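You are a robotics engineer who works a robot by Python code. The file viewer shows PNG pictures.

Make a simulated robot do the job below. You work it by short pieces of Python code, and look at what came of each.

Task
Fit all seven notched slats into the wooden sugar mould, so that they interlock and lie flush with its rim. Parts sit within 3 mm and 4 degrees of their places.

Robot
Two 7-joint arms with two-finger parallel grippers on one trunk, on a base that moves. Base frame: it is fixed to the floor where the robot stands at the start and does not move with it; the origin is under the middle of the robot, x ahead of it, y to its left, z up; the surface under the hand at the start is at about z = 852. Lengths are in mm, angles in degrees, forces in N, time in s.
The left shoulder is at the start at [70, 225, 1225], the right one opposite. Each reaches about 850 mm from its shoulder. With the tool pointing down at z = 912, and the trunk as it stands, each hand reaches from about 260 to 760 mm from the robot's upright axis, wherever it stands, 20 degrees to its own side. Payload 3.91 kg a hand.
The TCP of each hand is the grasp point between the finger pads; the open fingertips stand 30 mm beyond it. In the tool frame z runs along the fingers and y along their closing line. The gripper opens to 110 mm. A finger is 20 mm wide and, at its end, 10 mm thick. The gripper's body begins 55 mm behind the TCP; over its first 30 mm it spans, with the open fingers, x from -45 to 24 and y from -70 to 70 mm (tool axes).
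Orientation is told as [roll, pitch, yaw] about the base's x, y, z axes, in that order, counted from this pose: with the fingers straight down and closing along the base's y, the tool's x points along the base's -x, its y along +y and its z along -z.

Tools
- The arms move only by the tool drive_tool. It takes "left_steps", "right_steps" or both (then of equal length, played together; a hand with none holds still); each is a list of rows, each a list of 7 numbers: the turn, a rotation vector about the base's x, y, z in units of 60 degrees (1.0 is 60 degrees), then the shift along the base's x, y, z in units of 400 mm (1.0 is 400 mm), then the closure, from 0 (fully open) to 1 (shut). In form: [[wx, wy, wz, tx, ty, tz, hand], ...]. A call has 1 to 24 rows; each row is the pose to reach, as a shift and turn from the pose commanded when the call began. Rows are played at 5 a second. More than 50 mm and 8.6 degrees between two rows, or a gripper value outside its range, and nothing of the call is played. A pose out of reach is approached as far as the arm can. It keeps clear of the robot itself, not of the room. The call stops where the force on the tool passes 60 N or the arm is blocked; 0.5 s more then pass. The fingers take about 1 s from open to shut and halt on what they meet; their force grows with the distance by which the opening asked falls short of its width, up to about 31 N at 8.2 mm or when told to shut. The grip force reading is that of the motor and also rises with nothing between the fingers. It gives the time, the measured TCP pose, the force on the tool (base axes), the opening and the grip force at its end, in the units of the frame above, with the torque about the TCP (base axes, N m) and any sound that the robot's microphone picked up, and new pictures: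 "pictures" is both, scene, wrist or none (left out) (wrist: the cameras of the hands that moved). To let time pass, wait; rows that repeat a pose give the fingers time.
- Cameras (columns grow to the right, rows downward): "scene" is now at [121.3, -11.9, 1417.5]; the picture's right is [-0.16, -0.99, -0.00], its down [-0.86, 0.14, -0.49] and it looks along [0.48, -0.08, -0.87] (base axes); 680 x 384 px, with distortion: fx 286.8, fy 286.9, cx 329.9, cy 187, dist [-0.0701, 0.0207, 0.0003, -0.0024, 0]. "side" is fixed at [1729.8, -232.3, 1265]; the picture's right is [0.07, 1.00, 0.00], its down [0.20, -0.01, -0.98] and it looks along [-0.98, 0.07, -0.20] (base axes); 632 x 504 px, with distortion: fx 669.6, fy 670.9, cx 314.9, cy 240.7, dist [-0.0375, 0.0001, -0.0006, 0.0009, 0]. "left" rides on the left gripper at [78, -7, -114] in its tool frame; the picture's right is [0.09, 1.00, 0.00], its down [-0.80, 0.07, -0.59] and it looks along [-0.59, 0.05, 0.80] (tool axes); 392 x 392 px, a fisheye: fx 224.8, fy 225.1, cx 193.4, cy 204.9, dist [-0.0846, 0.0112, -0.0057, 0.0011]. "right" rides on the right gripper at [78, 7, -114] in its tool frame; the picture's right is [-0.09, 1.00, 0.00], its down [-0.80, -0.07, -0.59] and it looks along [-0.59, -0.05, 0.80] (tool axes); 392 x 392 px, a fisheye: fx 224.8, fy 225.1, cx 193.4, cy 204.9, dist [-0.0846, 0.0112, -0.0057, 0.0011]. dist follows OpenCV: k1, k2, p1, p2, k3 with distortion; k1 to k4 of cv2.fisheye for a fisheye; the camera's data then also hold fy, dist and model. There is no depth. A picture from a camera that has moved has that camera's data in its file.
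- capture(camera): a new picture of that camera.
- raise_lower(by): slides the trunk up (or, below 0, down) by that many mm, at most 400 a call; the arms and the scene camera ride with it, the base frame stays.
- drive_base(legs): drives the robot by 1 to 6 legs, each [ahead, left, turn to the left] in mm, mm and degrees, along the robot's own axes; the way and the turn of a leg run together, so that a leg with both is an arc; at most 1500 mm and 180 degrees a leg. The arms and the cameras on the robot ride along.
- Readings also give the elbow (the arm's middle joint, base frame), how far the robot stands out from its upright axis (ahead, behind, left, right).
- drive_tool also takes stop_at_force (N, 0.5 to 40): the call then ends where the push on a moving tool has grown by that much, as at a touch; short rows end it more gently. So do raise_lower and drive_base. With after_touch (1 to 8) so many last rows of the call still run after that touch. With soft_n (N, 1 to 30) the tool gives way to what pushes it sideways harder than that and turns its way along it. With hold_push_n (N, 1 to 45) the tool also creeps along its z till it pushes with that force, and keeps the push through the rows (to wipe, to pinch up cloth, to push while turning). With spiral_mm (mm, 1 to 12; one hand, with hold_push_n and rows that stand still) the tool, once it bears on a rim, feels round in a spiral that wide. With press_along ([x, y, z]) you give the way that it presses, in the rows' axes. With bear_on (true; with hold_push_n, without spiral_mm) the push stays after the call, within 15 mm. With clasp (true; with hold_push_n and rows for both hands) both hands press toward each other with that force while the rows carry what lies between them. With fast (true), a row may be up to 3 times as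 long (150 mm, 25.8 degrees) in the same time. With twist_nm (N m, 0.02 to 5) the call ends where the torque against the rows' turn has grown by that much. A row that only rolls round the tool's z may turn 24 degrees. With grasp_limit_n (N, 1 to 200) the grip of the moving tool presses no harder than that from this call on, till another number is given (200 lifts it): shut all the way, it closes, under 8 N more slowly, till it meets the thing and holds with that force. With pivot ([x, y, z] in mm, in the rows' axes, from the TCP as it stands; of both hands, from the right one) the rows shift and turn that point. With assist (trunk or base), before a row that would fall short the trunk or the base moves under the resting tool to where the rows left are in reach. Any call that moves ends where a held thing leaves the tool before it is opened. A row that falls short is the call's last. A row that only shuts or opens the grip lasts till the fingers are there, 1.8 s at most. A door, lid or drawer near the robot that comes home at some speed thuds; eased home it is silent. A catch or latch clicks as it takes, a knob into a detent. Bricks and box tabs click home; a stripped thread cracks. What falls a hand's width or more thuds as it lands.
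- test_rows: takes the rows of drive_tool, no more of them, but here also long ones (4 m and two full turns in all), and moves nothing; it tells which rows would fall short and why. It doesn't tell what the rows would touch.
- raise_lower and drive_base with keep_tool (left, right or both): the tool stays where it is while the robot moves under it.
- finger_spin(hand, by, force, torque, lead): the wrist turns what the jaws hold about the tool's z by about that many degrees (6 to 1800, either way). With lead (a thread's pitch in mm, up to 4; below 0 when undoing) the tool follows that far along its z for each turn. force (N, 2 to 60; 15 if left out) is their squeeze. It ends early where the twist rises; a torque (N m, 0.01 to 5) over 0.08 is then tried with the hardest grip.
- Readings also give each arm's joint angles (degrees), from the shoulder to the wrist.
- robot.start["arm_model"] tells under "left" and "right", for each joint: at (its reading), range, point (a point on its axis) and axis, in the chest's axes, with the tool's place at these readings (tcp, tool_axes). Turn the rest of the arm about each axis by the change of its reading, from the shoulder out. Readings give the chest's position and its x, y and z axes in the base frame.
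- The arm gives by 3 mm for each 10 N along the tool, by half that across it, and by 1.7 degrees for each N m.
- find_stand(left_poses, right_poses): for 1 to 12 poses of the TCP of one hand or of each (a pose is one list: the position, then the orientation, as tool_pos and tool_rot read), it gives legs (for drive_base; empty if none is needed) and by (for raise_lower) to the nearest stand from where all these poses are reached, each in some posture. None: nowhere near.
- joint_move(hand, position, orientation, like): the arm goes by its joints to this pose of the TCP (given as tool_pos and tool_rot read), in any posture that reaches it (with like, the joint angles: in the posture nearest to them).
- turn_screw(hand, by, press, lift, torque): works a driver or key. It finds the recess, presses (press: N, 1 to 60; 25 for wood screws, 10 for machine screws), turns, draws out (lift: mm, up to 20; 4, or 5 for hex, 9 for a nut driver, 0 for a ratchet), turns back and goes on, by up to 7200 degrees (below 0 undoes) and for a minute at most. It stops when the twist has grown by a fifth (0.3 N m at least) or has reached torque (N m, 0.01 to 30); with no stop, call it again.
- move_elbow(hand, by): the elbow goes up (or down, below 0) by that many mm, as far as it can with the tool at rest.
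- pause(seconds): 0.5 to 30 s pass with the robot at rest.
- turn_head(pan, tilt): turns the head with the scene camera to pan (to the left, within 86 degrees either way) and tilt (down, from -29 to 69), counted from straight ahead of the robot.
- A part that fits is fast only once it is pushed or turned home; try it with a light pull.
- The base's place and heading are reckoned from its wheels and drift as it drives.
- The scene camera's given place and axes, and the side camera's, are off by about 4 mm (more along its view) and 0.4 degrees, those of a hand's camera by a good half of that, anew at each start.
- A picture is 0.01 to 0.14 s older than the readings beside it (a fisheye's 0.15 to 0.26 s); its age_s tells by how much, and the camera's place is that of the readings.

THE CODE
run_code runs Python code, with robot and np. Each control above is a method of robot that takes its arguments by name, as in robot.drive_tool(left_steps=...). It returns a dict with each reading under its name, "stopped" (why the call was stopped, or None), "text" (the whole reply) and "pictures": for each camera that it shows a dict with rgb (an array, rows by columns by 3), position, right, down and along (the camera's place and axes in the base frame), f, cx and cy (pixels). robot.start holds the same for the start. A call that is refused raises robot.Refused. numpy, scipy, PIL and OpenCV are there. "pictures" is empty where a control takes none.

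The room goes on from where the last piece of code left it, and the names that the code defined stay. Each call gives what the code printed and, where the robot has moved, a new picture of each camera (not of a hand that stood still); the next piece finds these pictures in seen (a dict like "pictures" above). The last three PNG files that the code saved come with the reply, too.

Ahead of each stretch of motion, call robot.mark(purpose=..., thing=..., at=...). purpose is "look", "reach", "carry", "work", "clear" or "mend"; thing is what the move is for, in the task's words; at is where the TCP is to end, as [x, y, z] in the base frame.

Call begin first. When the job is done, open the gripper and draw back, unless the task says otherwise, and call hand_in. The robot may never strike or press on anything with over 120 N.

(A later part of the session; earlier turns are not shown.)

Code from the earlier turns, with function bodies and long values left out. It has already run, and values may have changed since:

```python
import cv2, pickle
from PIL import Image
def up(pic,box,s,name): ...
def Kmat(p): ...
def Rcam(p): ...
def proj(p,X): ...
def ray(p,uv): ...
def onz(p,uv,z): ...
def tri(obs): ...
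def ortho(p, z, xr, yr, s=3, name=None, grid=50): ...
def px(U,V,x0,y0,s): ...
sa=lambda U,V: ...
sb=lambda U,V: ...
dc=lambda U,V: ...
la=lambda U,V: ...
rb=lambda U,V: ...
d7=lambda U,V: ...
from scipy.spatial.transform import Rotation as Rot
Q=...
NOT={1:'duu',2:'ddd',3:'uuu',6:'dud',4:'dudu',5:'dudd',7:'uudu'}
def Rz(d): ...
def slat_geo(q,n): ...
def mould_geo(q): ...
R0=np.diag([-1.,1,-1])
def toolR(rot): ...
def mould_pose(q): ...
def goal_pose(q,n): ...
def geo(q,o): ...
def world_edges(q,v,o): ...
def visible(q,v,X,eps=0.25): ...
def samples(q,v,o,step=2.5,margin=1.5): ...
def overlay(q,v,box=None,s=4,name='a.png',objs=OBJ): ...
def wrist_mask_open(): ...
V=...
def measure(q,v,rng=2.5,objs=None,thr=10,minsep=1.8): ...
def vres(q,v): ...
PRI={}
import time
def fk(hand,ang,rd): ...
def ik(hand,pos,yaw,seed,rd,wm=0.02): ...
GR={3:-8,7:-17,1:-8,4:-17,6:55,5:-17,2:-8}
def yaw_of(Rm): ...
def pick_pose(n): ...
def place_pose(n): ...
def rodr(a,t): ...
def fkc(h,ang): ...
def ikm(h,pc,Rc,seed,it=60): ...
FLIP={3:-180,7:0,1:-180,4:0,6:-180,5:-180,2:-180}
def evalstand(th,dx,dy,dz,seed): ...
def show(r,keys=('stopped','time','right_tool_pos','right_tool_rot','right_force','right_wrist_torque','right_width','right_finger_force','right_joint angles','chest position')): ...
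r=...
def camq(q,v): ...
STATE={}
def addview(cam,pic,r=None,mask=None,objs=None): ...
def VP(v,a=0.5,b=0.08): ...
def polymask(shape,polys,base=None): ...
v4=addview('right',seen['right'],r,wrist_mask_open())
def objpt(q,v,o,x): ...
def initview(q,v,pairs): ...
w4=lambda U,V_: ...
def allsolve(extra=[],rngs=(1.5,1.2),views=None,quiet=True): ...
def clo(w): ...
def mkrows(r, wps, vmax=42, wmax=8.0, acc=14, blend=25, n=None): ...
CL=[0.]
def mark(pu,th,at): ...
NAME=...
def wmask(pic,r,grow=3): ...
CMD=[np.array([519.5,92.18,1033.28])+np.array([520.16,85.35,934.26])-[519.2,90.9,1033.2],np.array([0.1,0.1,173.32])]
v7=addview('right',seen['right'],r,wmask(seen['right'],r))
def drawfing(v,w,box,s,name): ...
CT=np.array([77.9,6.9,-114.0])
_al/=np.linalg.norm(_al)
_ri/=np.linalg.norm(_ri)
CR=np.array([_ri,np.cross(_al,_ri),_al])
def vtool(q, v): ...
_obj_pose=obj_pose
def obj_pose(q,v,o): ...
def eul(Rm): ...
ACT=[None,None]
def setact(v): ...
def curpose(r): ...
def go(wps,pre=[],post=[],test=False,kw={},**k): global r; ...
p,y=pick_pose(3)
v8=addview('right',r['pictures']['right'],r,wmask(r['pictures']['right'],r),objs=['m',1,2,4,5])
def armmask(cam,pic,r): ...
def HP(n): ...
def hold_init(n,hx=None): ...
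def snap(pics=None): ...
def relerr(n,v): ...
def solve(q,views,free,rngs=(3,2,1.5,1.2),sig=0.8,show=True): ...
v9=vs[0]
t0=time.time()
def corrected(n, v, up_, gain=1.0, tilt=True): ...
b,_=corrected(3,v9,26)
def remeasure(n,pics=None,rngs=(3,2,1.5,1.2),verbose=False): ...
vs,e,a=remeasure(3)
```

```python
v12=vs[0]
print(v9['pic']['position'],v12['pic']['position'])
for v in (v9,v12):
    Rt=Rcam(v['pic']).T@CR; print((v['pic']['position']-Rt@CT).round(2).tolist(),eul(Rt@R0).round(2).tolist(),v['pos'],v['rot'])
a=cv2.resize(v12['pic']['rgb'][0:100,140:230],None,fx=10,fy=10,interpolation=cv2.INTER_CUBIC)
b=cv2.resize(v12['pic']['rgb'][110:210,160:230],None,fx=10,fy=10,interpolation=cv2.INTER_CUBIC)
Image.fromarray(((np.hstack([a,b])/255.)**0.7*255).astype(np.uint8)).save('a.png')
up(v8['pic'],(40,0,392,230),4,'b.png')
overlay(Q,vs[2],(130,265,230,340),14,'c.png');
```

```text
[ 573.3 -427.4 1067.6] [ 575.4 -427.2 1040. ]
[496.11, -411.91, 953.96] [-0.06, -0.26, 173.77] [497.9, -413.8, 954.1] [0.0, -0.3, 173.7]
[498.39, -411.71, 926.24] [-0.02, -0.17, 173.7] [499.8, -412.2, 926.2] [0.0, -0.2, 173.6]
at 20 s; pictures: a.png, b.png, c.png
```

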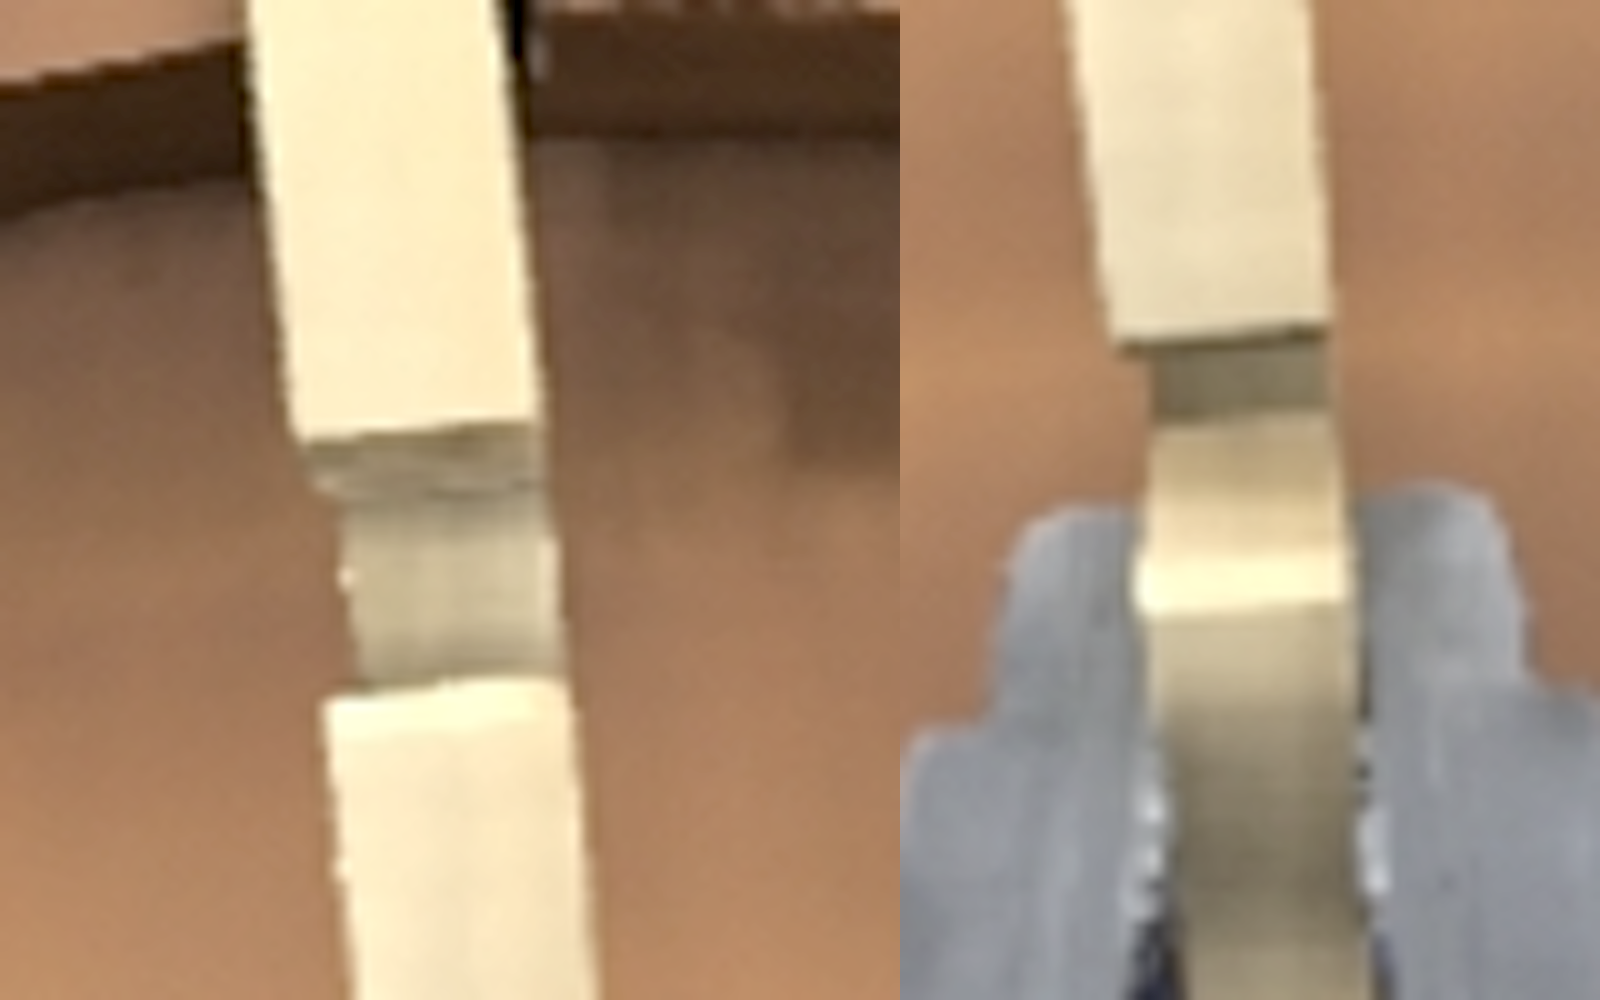

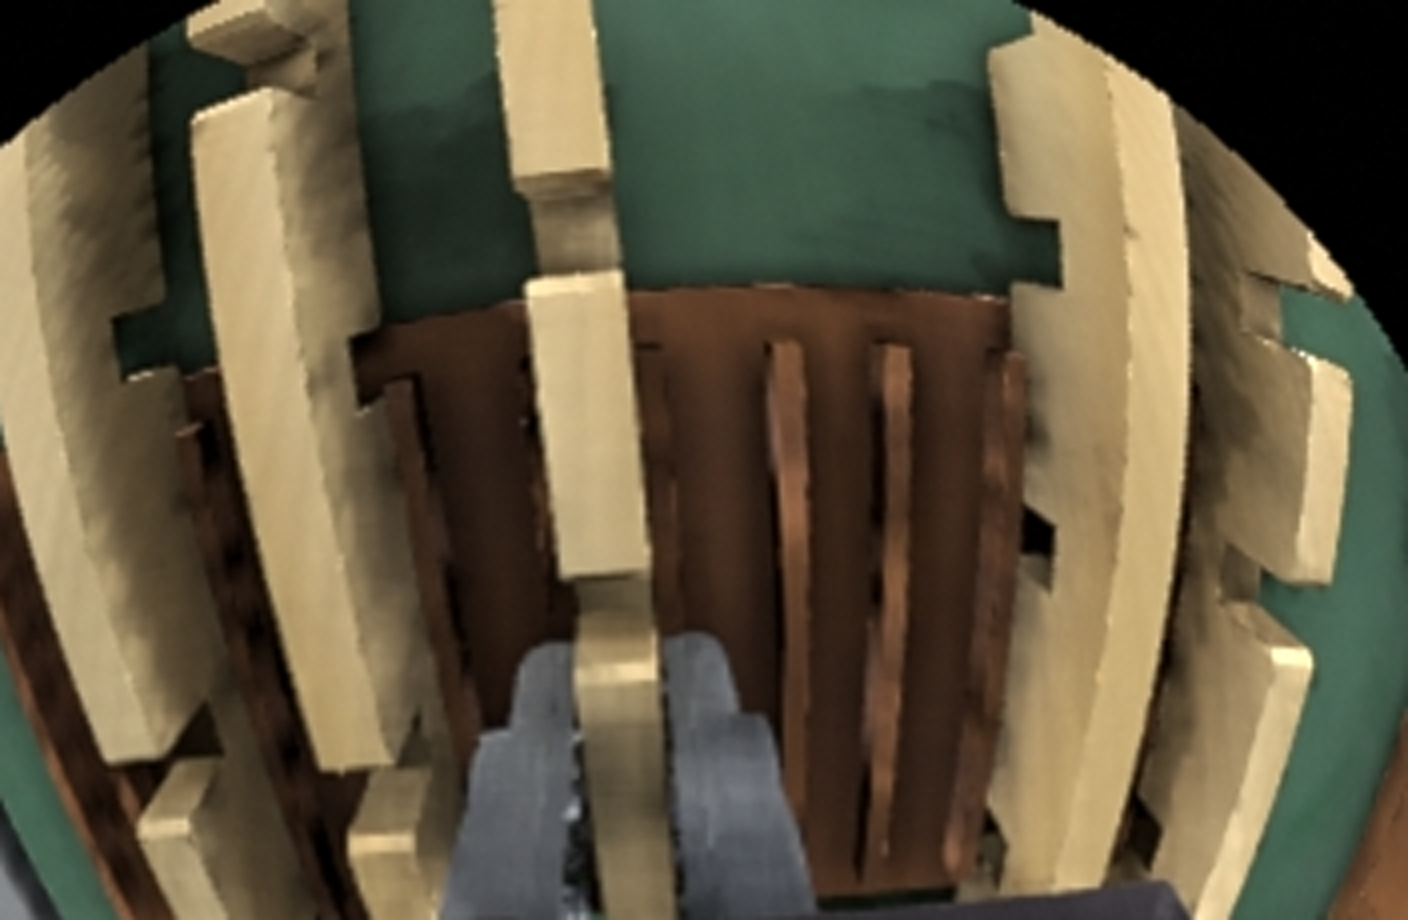

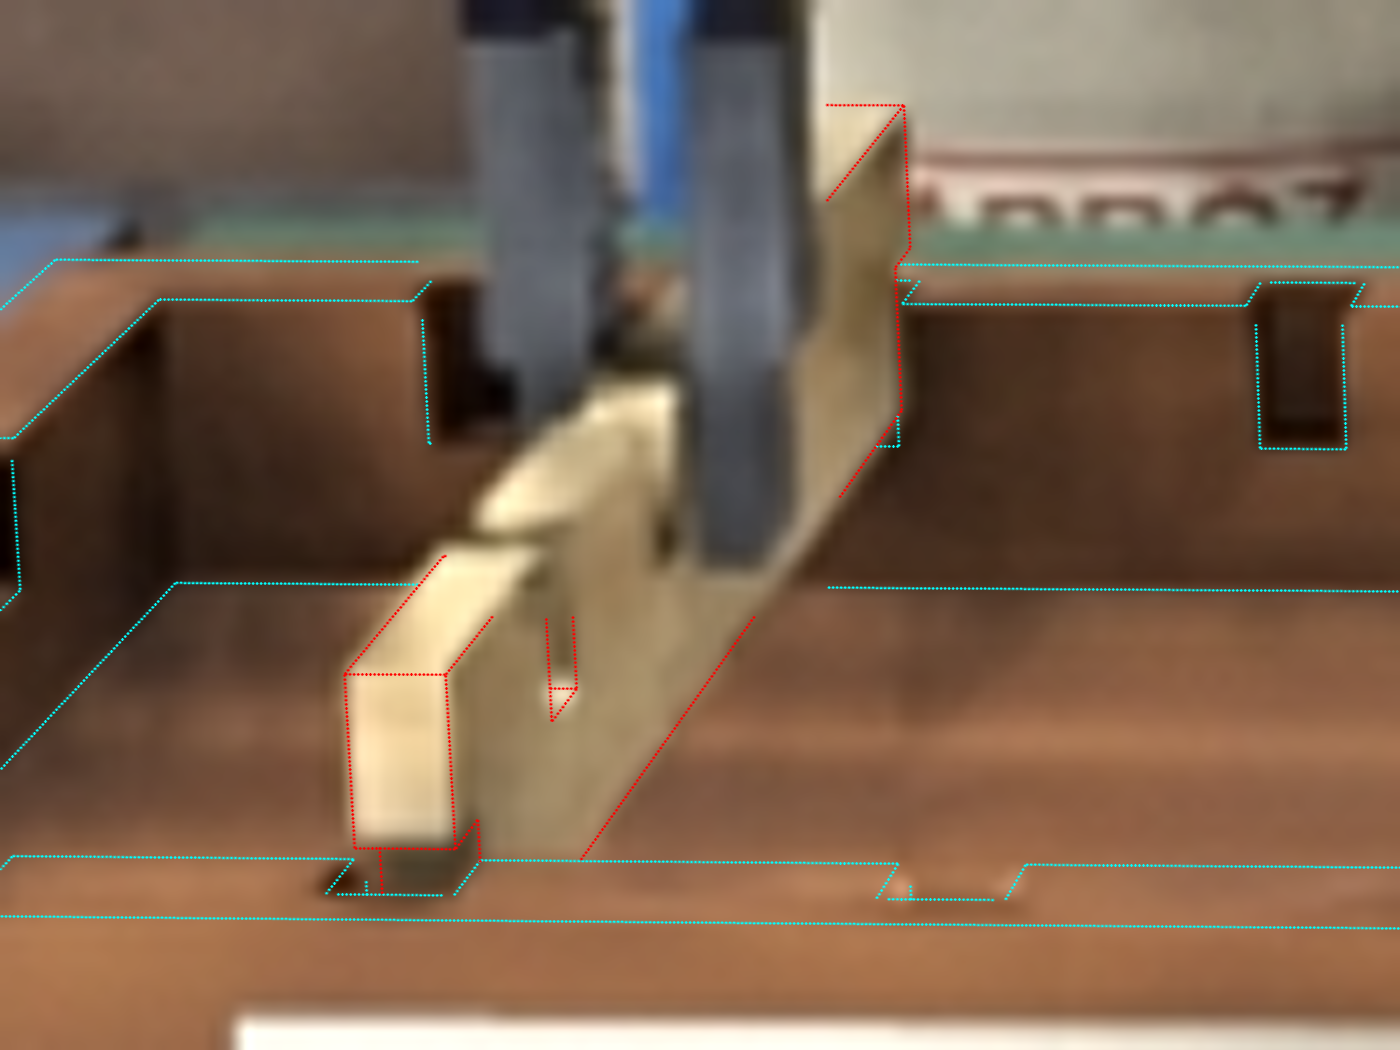

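```python
def slat_geo(q,n):
    nt=NOT[n]; long_=len(nt)==4
    Lh=q['Ll'] if long_ else q['Ls']; H=q['H']; t=q['t']/2; w=q['nw']/2; c=q['nc']; cd=q['ncd']; nd=H/2+q['nde']
    pos=[q[f'c{i+1}'] for i in range(4)] if long_ else [q[f'r{i+1}'] for i in range(3)]
    ups=sorted([p for p,k in zip(pos,nt) if k=='u']); dn=sorted([p for p,k in zip(pos,nt) if k=='d'])
    pl=[(-Lh,0)]
    for p in ups: pl+=[(p-w-c,0),(p-w,-cd),(p-w,-nd),(p+w,-nd),(p+w,-cd),(p+w+c,0)]
    Lb=Lh-q['tab']
    pl+=[(Lh,0),(Lh,-H/2),(Lb,-H/2),(Lb,-H)]
    for p in dn[::-1]: pl+=[(p+w,-H),(p+w,-H+nd),(p-w,-H+nd),(p-w,-H)]
    pl+=[(-Lb,-H),(-Lb,-H/2),(-Lh,-H/2)]
    E=[]
    for i in range(len(pl)):
        a,b=pl[i],pl[(i+1)%len(pl)]
        E+=[[(a[0],t,a[1]),(b[0],t,b[1])],[(a[0],-t,a[1]),(b[0],-t,b[1])],[(a[0],-t,a[1]),(a[0],t,a[1])]]
    B=[]
    xs=[-Lh]+[v for p in ups for v in (p-w,p+w)]+[Lh]
    for i in range(0,len(xs),2): B.append([(xs[i],-t,-H/2),(xs[i+1],t,0)])
    xs=[-Lb]+[v for p in dn for v in (p-w,p+w)]+[Lb]
    for i in range(0,len(xs),2): B.append([(xs[i],-t,-H),(xs[i+1],t,-H/2)])
    return np.array(E,float),np.array(B,float)
Q.update(nc=1.8,ncd=2.0,nde=0.); PRI.update(nc=(1.8,.4),ncd=(2,.5))
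allsolve(HP(3)+['mrx','mry','ncd']); relerr(3,v9); relerr(3,v12); setact(v12)
a,e=corrected(3,v12,24,gain=0.75); b,_=corrected(3,v12,-3,gain=0.75)
mark('work',NAME[3],b+[0,0,3])
go([(a,e,1),(b,e,1)],vmax=3,acc=3,blend=1,kw=dict(stop_at_force=10))
vs,e,a=remeasure(3)
```

```text
mx=505.10 my=-349.46 mp=-6.48 mz=895.43 Ao=148.67 Bo=188.37 w=22.04 pd=13.05 pw=12.92 pc=1.57 H=43.67 zt=840.15 r1=-45.63 r2=24.20 r3=81.19 c1=80.57 c2=3.71 c3=-63.17 c4=-120.47 t=12.21 Ls=136.89 Ll=176.37 tab=11.00 nw=13.15 nc=1.77 x1=505.40 y1=-38.62 p1=-6.53 z1=889.71 x2=510.03 y2=3.05 p2=-6.55 z2=889.79 x3=519.53 y3=86.51 p3=-6.57 z3=889.64 x4=524.49 y4=128.26 p4=173.45 z4=889.38 x5=529.12 y5=169.79 p5=-6.51 z5=889.63 x6=683.91 y6=-208.20 p6=95.14 z6=883.58 x7=250.78 y7=85.68 p7=84.19 z7=884.13 right0=-1.34 right1=0.43 right2=3.54 right3=-0.16 right4=-0.08 right5=-0.20 hx3=-0.19 hy3=0.24 hz3=-3.37 hr3=-0.00 ht3=-0.26 hp3=179.96 mrx=0.01 mry=-0.00 ncd=1.91
[(0, 1568, 0.12), (1, 1299, 0.13), (2, 1102, 0.16), (3, 1081, 0.13), (4, 1174, 0.13), (5, 964, 0.09), (6, 644, 0.2), (7, 1216, 0.12), (8, 957, 0.14), (9, 736, 0.12), (10, 957, 0.09), (11, 1243, 0.13), (12, 666, 0.1), (13, 956, 0.09), (14, 1251, 0.13)]
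slat 3 vs place: along,across,up [-1.58, -1.2, 55.17] roll,pitch,yaw [-0.04, -0.0, 0.14]
slat 3 vs place: along,across,up [0.75, 1.48, 27.16] roll,pitch,yaw [0.13, -0.08, 0.11]
vision tool [498.72, -410.59, 925.95] [-0.15, -0.18, 173.67]  cmd [499.93, -412.03, 925.24] [0.01, -0.01, 173.36]
11 rows; aim [499.25, -413.06, 895.08, 0.11, -0.07, 173.28]
{'stopped': "stopped in row 11 (right hand): the force on the tool changed by as much as was asked; the commanded pose now lies on the row's line, as far along as the tool got", 'time': 23.1, 'right_tool_pos': [499.8, -411.8, 898.3], 'right_tool_rot': [-0.1, -0.2, 173.3], 'right_force': [0.3, -2.2, 1.3], 'right_wrist_torque': [-0.02, -0.06, 0.16], 'right_width': 11.5, 'right_finger_force': 31.7, 'right_joint angles': [77.2, 104.4, -113.2, 91.1, -54.3, 2.5, -67.2], 'chest position': [4.8, -1.2, 1326.0]}
   ["right joints allow a turn about the tool's z of: [250.0, -110.0]", "stopped in row 11 (right hand): the force on the tool changed by as much as was asked; the commanded pose now lies on the row's line, as far along as the tool got"]
hx3=-0.14 hy3=0.19 hz3=-3.17 hr3=-0.01 ht3=-0.03 hp3=180.04 [(569, 0.1), (935, 0.09), (1228, 0.13)]
slat 3 vs place: along,across,up [0.81, 0.12, -0.17] roll,pitch,yaw [-0.02, 0.2, -0.14]
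vision tool [498.69, -411.99, 898.41] [0.0, -0.23, 173.33]  cmd [499.8, -411.8, 898.3] [-0.1, -0.2, 173.3]
at 23 s; pictures: scene, right, side
```

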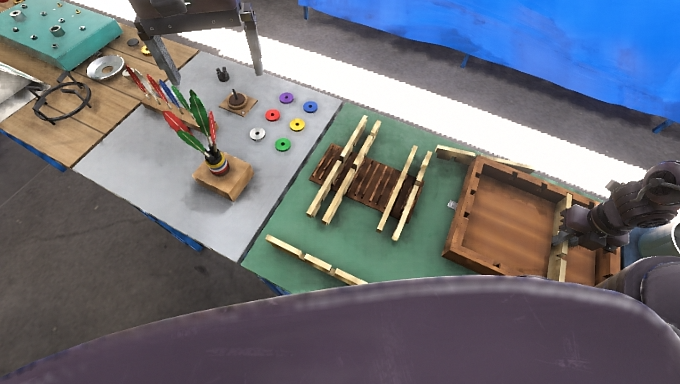

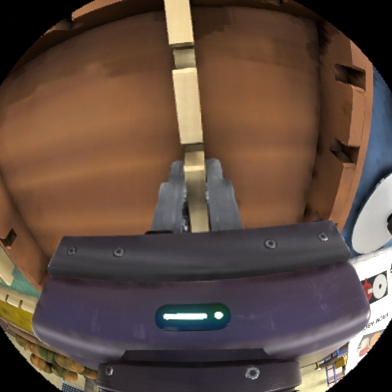

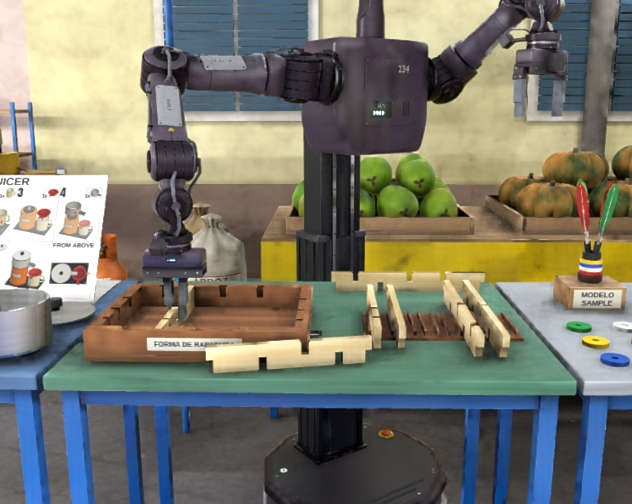

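```python
CMD[0]=np.array([499.25,-413.06,897.8]); CMD[1]=np.array([0.11,-0.07,173.28])
def go(wps,pre=[],post=[],test=False,kw={},**k):
    global r
    rows,Y=mkrows(r,wps,**k); rows=[[0,0,0,0,0,0,c] for c in pre]+rows+[rows[-1][:6]+[c] for c in post]
    if test:
        t=robot.test_rows(right_steps=rows)['text']
        if 'every row' not in t: print(t); raise RuntimeError('reach')
    r=robot.drive_tool(right_steps=rows,**kw); CL[0]=rows[-1][6]; print(len(rows),'rows; aim',np.round(Y[-1,:6],2).tolist()); show(r)
    CMD[0]=Y[-1,:3].copy(); CMD[1]=Y[-1,3:6].copy()
    if r['stopped'] is not None:
        i=np.linalg.norm(Y[:,:3]-r['right_tool_pos'],axis=1).argmin()
        CMD[0]=np.r_[Y[i,:2],r['right_tool_pos'][2]-0.3*max(0,r['right_force'][2])]; CMD[1]=Y[i,3:6].copy()
    return r
def GP(n): return [f'g{k}{n}' for k in 'xyztp']
def set_placed(n,e=None):
    STATE[n]='placed'
    for k in GP(n): Q[k]=0.
    if e is not None: Q[f'gx{n}']=float(e[0])
    PRI.update({f'gx{n}':(0,1),f'gy{n}':(0,.5),f'gz{n}':(0,1.5),f'gt{n}':(0,.5),f'gp{n}':(0,.2)})
OPEN=clo(28)
def release_and_reach(n,m,h=70,op=OPEN):
    here=CMD[0].copy(); rot=CMD[1].copy()
    mark('clear',NAME[n],here+[0,0,42])
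    go([(here+[0,0,42],rot,OPEN)],pre=[OPEN],vmax=22,acc=12)
    if r['stopped']: return
    p,y=pick_pose(m); mark('reach',NAME[m],p)
    d=p-here; d[2]=0; d/=np.linalg.norm(d); z=Q['mz']+h
    go([(np.r_[(here+25*d)[:2],z],[0,0,rot[2]],op),(np.r_[(p-25*d)[:2],z],y,op),(p+[0,0,42],y,op)],vmax=45,acc=15,blend=15,test=True)
def lookpick(m,vs_extra=[]):
    pic=robot.capture(camera='right')['pictures']['right']
    v=addview('right',pic,r,wmask(pic,r))
    solve(Q,[v],VP(v,1,.15)+[f'{k}{m}' for k in 'xy'],rngs=(5,3),show=False)
    return v
set_placed(3,e)
release_and_reach(3,7,op=clo(34))
v=lookpick(7)
allsolve(HP(3)+['mrx','mry','ncd'],rngs=(2,1.5,1.2)); setact(v)
overlay(Q,v,(0,0,392,270),3,'a.png');
```

```text
5 rows; aim [499.25, -413.06, 939.8, 0.11, -0.07, 173.28]
{'stopped': None, 'time': 24.9, 'right_tool_pos': [499.5, -411.1, 940.7], 'right_tool_rot': [0.2, -0.2, 173.4], 'right_force': [0.9, -0.4, 0.0], 'right_wrist_torque': [0.01, 0.0, -0.04], 'right_width': 27.9, 'right_finger_force': 0.1, 'right_joint angles': [77.3, 108.8, -105.2, 95.1, -62.7, 1.5, -68.0], 'chest position': [4.8, -1.0, 1326.0]}
   ["right joints allow a turn about the tool's z of: [250.0, -110.0]"]
16 rows; aim [249.06, 68.77, 929.13, 0.0, 0.0, 84.19]
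{'stopped': None, 'time': 29.2, 'right_tool_pos': [250.0, 70.1, 928.3], 'right_tool_rot': [-0.1, 0.1, 84.4], 'right_force': [0.8, 0.5, -0.4], 'right_wrist_torque': [0.0, -0.03, -0.03], 'right_width': 34.1, 'right_finger_force': 0.0, 'right_joint angles': [85.0, 19.4, -116.6, 127.2, -69.8, -20.7, 140.2], 'chest position': [4.1, 2.4, 1324.1]}
   ["right joints allow a turn about the tool's z of: [30.0, -330.0]"]
mx=505.39 my=-349.57 mp=-6.46 mz=895.53 Ao=148.70 Bo=188.39 w=22.02 pd=13.09 pw=12.98 pc=1.50 H=43.68 zt=840.23 r1=-45.64 r2=24.20 r3=81.21 c1=80.58 c2=3.70 c3=-63.14 c4=-120.32 t=12.21 Ls=136.94 Ll=176.45 tab=11.04 nw=13.06 nc=1.98 x1=505.57 y1=-38.63 p1=-6.51 z1=889.83 x2=510.25 y2=3.04 p2=-6.53 z2=889.87 x3=519.65 y3=86.53 p3=-6.55 z3=889.69 x4=524.74 y4=128.24 p4=173.47 z4=889.56 x5=529.29 y5=169.81 p5=-6.49 z5=889.71 x6=684.20 y6=-208.20 p6=95.15 z6=883.67 x7=250.82 y7=85.62 p7=84.22 z7=884.18 right0=-1.47 right1=0.31 right2=3.45 right3=-0.16 right4=-0.07 right5=-0.17 hx3=-0.21 hy3=0.16 hz3=-3.39 hr3=-0.00 ht3=-0.29 hp3=179.99 mrx=0.01 mry=-0.00 ncd=1.93
[(0, 1573, 0.12), (1, 1301, 0.13), (2, 1103, 0.16), (3, 1080, 0.13), (4, 1176, 0.14), (5, 961, 0.09), (6, 640, 0.21), (7, 1218, 0.13), (8, 952, 0.14), (9, 745, 0.12), (10, 953, 0.09), (11, 1243, 0.13), (12, 677, 0.1), (13, 950, 0.09), (14, 1249, 0.13), (15, 573, 0.11), (16, 929, 0.09), (17, 1230, 0.13), (18, 559, 0.13)]
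vision tool [248.16, 70.61, 930.41] [-0.1, -0.02, 84.4]  cmd [249.06, 68.77, 929.13] [0.0, 0.0, 84.19]
at 29 s; pictures: scene, right, side, a.png
```

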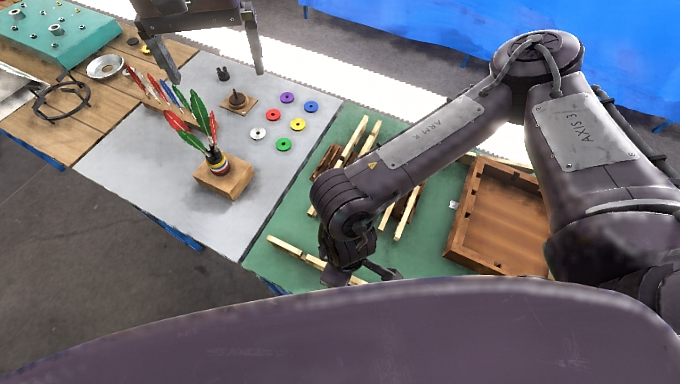

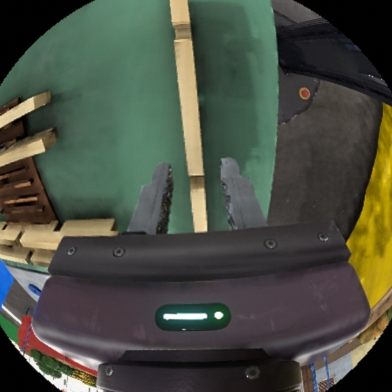

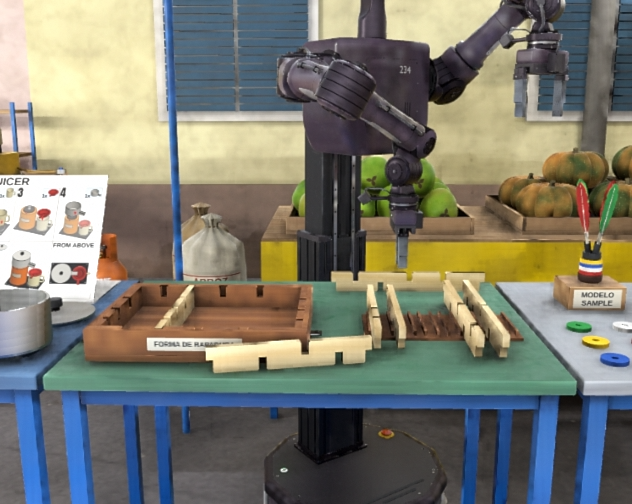

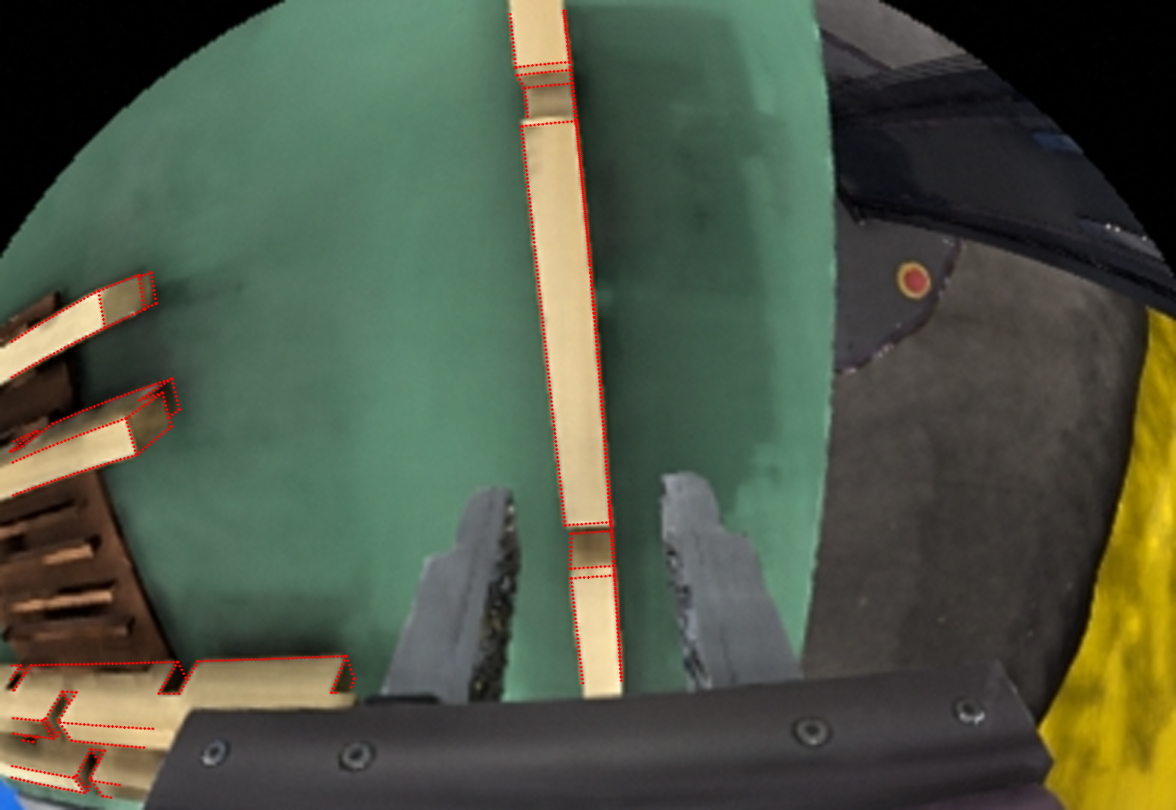

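```python
def grip_and_carry(n,v,zc=982,off=np.array([1.0,-1.2,-0.3]),dy=-0.2,via=None,hover=51):
    p,y=pick_pose(n); Rt,T=vtool(Q,v)
    pc=p+0.7*(CMD[0]-T); yc=y+0.5*(CMD[1][2]-eul(Rt)[2])
    mark('reach',NAME[n],p)
    go([(pc,yc,CL[0])],vmax=16,acc=8,post=[1.0])
    if r['stopped'] or not 9<r['right_width']<14: print('CHECK GRIP'); return False
    g,gy=place_pose(n); mark('carry',NAME[n],g); g=g+off
    w=[(np.r_[pc[:2],zc],yc,1)]+(via or [])+[(np.r_[g[:2],zc],gy+dy,1),(g+[0,0,hover],gy+dy,1)]
    go(w,vmax=42,acc=10,blend=20,test=True)
    hold_init(n); return r['stopped'] is None
if grip_and_carry(7,v):
    vs,e,a=remeasure(7,rngs=(5,3,2,1.5,1.2))
    overlay(Q,vs[0],(0,0,392,270),4,'a.png');overlay(Q,vs[2],(70,240,330,380),6,'c.png');
```

```text
5 rows; aim [249.73, 67.42, 886.28, 0.0, 0.0, 84.11]
{'stopped': None, 'time': 31.1, 'right_tool_pos': [248.6, 67.8, 885.9], 'right_tool_rot': [0.0, 0.1, 84.5], 'right_force': [-0.1, 0.2, 0.1], 'right_wrist_torque': [0.02, -0.01, 0.03], 'right_width': 11.5, 'right_finger_force': 30.9, 'right_joint angles': [79.7, 19.1, -120.6, 121.3, -65.1, -25.7, 134.2], 'chest position': [4.1, 2.4, 1324.1]}
   ["right joints allow a turn about the tool's z of: [40.0, -320.0]"]
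right hand would fall short: row 8, 9 (row 8: joint 4, 5 at its end (1 is at the shoulder); short by 42.0 mm and 0.0 degrees; another posture of the arm reaches the last pose; with assist the robot looks for a place from which the rows are in reach)
Traceback (most recent call last):
  File "code22", line 12, in <module>
    if grip_and_carry(7,v):
       ~~~~~~~~~~~~~~^^^^^
  File "code22", line 10, in grip_and_carry
    go(w,vmax=42,acc=10,blend=20,test=True)
    ~~^^^^^^^^^^^^^^^^^^^^^^^^^^^^^^^^^^^^^
  File "code21", line 8, in go
    if 'every row' not in t: print(t); raise RuntimeError('reach')
                                       ^^^^^^^^^^^^^^^^^^^^^^^^^^^
RuntimeError: reach
at 31 s; pictures: scene, right, side
```

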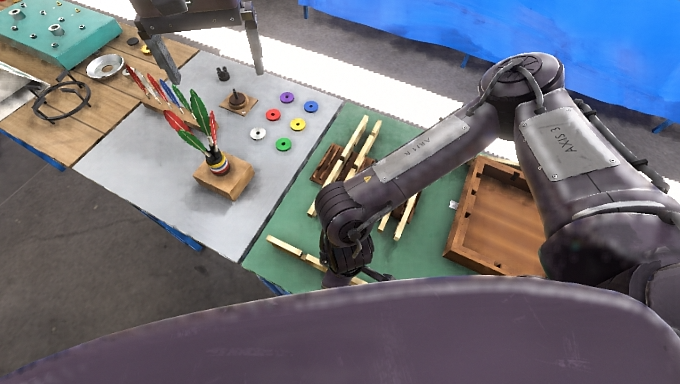

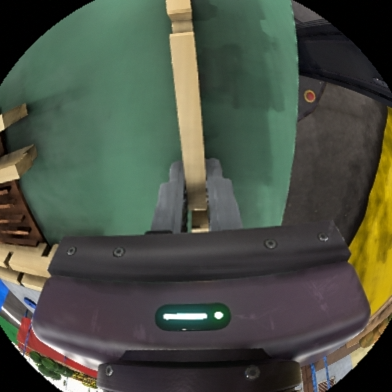

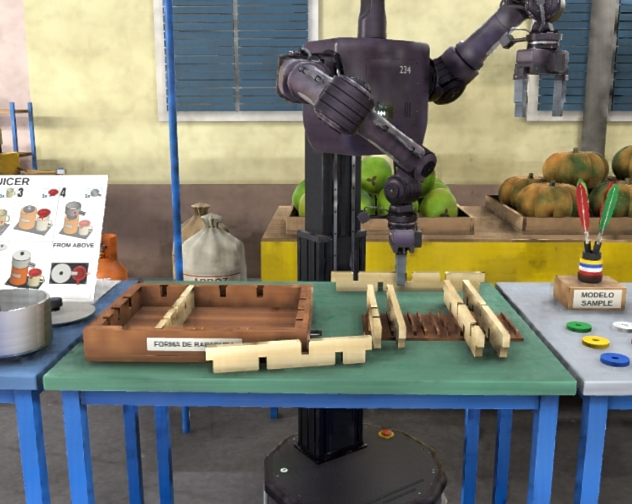

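```python
def carry(n,zc=982,off=np.array([1.0,-1.2,-0.3]),dy=-0.2,via=None,hover=51,vmax=42):
    pc=CMD[0].copy(); yc=CMD[1][2]
    g,gy=place_pose(n); mark('carry',NAME[n],g); g=g+off
    w=[(np.r_[pc[:2],zc],yc,1)]+(via or [])+[(np.r_[g[:2],zc],gy+dy,1),(g+[0,0,hover],gy+dy,1)]
    go(w,vmax=vmax,acc=10,blend=20,test=True)
    hold_init(n); return r['stopped'] is None
if carry(7,zc=976,via=[(np.array([340,15,976.]),84,1),(np.array([415,-90,976.]),83.8,1)]):
    vs,e,a=remeasure(7,rngs=(5,3,2,1.5,1.2))
    overlay(Q,vs[0],(0,0,392,270),4,'a.png');overlay(Q,vs[2],(70,240,330,380),6,'c.png');
```

```text
19 rows; aim [459.13, -362.53, 949.22, 0.0, 0.0, 83.34]
{'stopped': None, 'time': 36.0, 'right_tool_pos': [459.7, -362.2, 948.7], 'right_tool_rot': [0.1, -0.1, 83.6], 'right_force': [0.3, 0.3, -1.3], 'right_wrist_torque': [-0.01, -0.01, 0.0], 'right_width': 11.5, 'right_finger_force': 30.9, 'right_joint angles': [80.8, 114.3, -106.7, 109.5, -64.9, -4.5, 29.5], 'chest position': [4.5, -0.4, 1325.4]}
   ["right joints allow a turn about the tool's z of: [150.0, -210.0]"]
hx7=17.65 hy7=0.30 hz7=-2.21 hr7=0.01 ht7=-0.11 hp7=-0.09 [(974, 0.15), (911, 0.1), (1202, 0.13)]
slat 7 vs place: along,across,up [-0.21, -1.02, 51.11] roll,pitch,yaw [0.12, -0.21, -0.02]
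vision tool [459.37, -362.35, 948.81] [0.11, -0.11, 83.61]  cmd [459.13, -362.53, 949.22] [0.0, 0.0, 83.34]
at 36 s; pictures: scene, right, side, a.png, c.png
```

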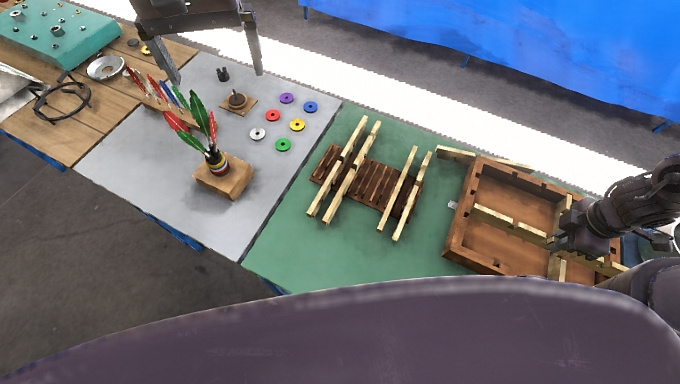

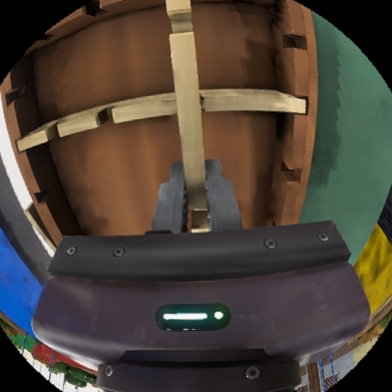

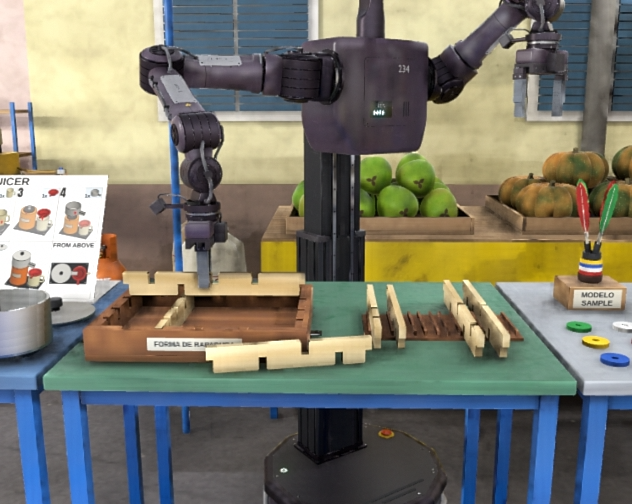

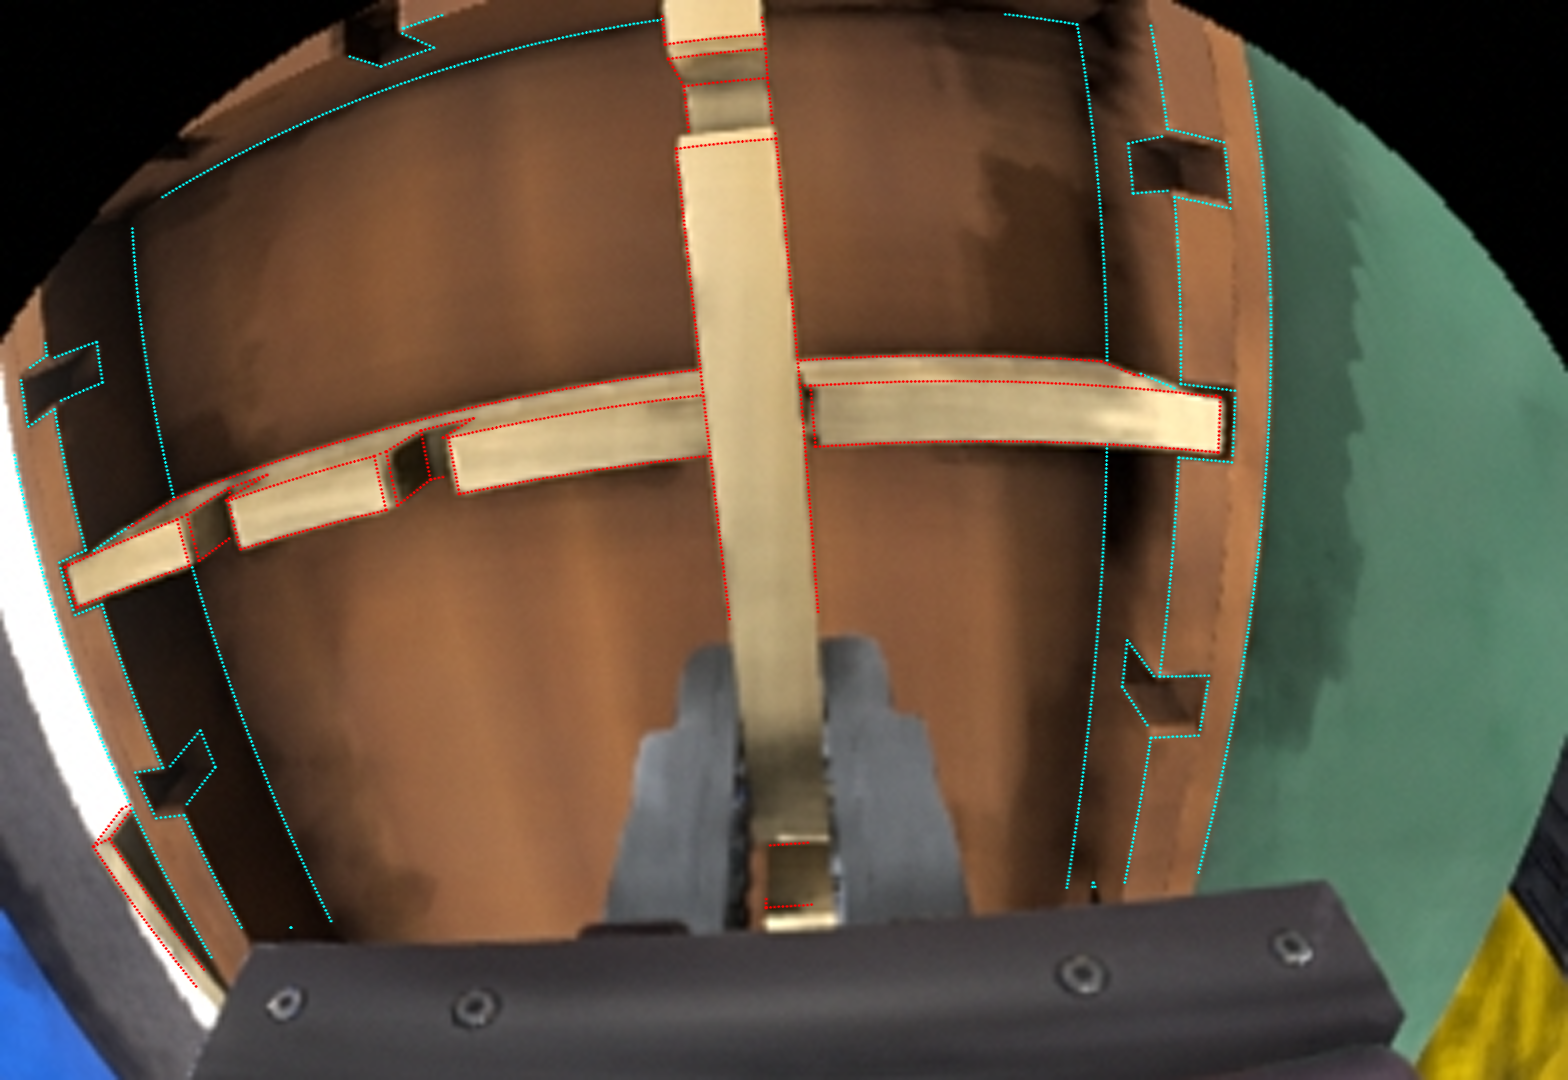

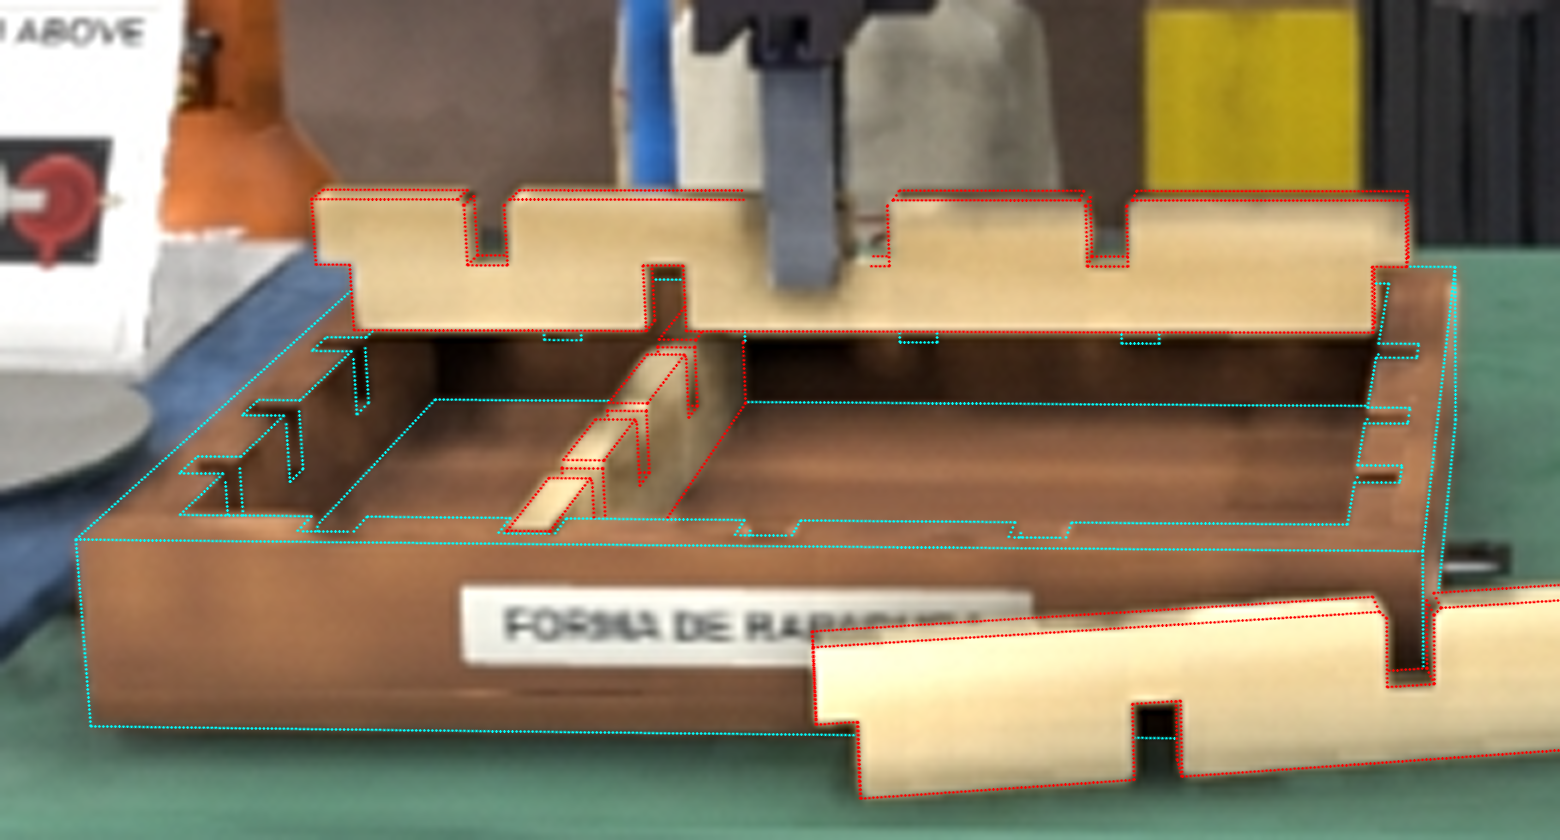

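```python
def keyviews(cur): return [v for v in V if v['cam']=='right' or v['id']<7 or any(v is u for u in cur)]
def extras(): 
    ex=['mrx','mry','ncd']
    for n in STATE: ex+=HP(n)+(GP(n) if STATE[n]=='placed' else [])
    return ex
allsolve(extras(),views=keyviews(vs)); e,a=relerr(7,vs[0]); setact(vs[0])
a_,e_=corrected(7,vs[0],47,gain=0.75); b,_=corrected(7,vs[0],25.5,gain=0.75)
mark('carry',NAME[7],place_pose(7)[0])
go([(a_,e_,1),(b,e_,1)],vmax=4,acc=4,blend=1,kw=dict(stop_at_force=6))
vs,e,a=remeasure(7)
```

```text
mx=505.38 my=-349.28 mp=-6.47 mz=895.64 Ao=148.68 Bo=188.29 w=21.98 pd=13.06 pw=13.04 pc=1.70 H=43.69 zt=840.31 r1=-45.66 r2=24.17 r3=81.17 c1=80.50 c2=3.63 c3=-63.22 c4=-120.39 t=12.19 Ls=136.82 Ll=176.32 tab=11.01 nw=13.08 nc=1.97 x1=505.59 y1=-38.50 p1=-6.52 z1=889.74 x2=510.27 y2=3.15 p2=-6.54 z2=889.77 x3=519.66 y3=86.61 p3=-6.55 z3=889.60 x4=524.64 y4=128.32 p4=173.47 z4=889.42 x5=529.33 y5=169.89 p5=-6.51 z5=889.55 x6=684.19 y6=-208.00 p6=95.14 z6=883.67 x7=250.89 y7=85.77 p7=84.24 z7=884.06 right0=-1.60 right1=0.19 right2=3.64 right3=-0.15 right4=-0.07 right5=-0.18 mrx=-0.02 mry=0.00 ncd=2.04 hx3=-0.27 hy3=0.03 hz3=-3.61 hr3=-0.01 ht3=-0.27 hp3=180.00 gx3=-0.20 gy3=0.27 gz3=0.24 gt3=-0.03 gp3=-0.10 hx7=17.70 hy7=0.21 hz7=-2.59 hr7=0.01 ht7=-0.06 hp7=-0.06
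[(0, 1565, 0.12), (1, 1289, 0.13), (2, 1099, 0.16), (3, 1079, 0.13), (4, 1179, 0.14), (5, 962, 0.09), (6, 640, 0.21), (7, 1224, 0.12), (8, 950, 0.13), (9, 747, 0.12), (12, 676, 0.1), (15, 573, 0.12), (18, 565, 0.13), (19, 987, 0.13), (20, 907, 0.09), (21, 1201, 0.12)]
slat 7 vs place: along,across,up [0.05, -1.12, 51.06] roll,pitch,yaw [0.16, -0.21, -0.05]
vision tool [459.35, -361.81, 949.24] [0.16, -0.13, 83.54]  cmd [459.13, -362.53, 949.22] [0.0, 0.0, 83.34]
7 rows; aim [458.3, -362.48, 923.73, -0.12, 0.16, 83.38]
{'stopped': None, 'time': 37.8, 'right_tool_pos': [457.9, -361.3, 924.0], 'right_tool_rot': [0.0, 0.3, 83.6], 'right_force': [-0.2, -0.4, -1.0], 'right_wrist_torque': [-0.02, -0.01, -0.05], 'right_width': 11.5, 'right_finger_force': 30.9, 'right_joint angles': [82.8, 112.2, -113.4, 107.5, -60.3, -6.5, 29.0], 'chest position': [4.9, 0.0, 1328.0]}
   ["right joints allow a turn about the tool's z of: [150.0, -210.0]"]
hx7=17.30 hy7=0.12 hz7=-4.51 hr7=0.03 ht7=0.15 hp7=-0.07 [(988, 0.12), (904, 0.1), (1186, 0.13)]
slat 7 vs place: along,across,up [1.05, 0.72, 25.5] roll,pitch,yaw [-0.0, 0.32, -0.04]
vision tool [457.59, -360.18, 925.69] [-0.03, 0.19, 83.56]  cmd [458.3, -362.48, 923.73] [-0.12, 0.16, 83.38]
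at 38 s; pictures: scene, right, side
```

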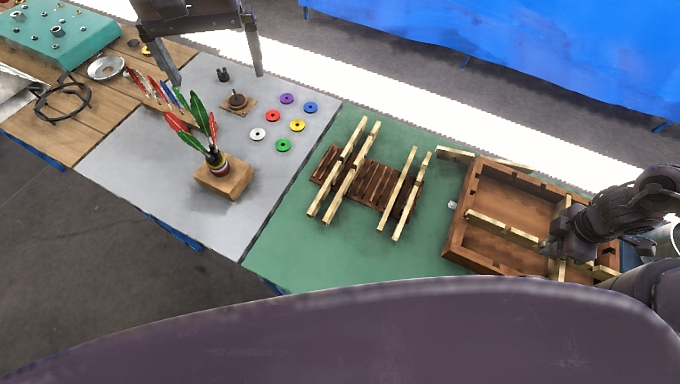

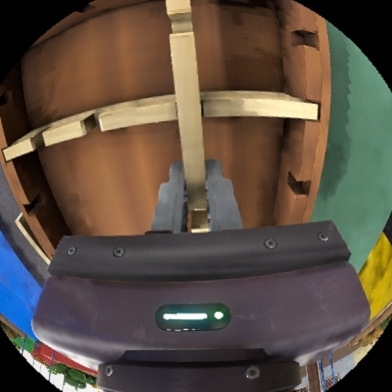

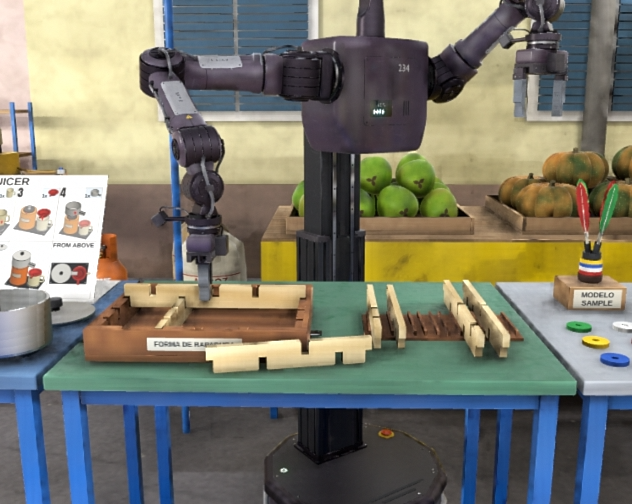

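```python
print(vs[0]['pic']['age_s'],seen['right']['age_s'],vs[0]['pic']['position'],seen['right']['position'],vs[2]['pic']['age_s'],seen['side']['age_s'])
old=vs
vs,e,a=remeasure(7)
c=robot.capture(camera='right'); print(c['text'][:900])
d=np.abs(old[0]['pic']['rgb'].astype(int)-vs[0]['pic']['rgb']).astype(float)
Image.fromarray(cv2.resize(np.clip(d*5,0,255).astype(np.uint8),None,fx=2,fy=2)).save('a.png')
```

```text
0.194 0.194 [ 442.  -437.  1038.8] [ 442.  -437.  1038.8] 0.02 0.02
hx7=17.30 hy7=0.11 hz7=-4.51 hr7=0.03 ht7=0.15 hp7=-0.07 [(993, 0.13), (903, 0.1), (1183, 0.13)]
slat 7 vs place: along,across,up [1.05, 0.73, 25.49] roll,pitch,yaw [-0.01, 0.32, -0.04]
vision tool [457.58, -360.18, 925.69] [-0.04, 0.19, 83.56]  cmd [458.3, -362.48, 923.73] [-0.12, 0.16, 83.38]
taken
at 38 s; pictures: a.png
```

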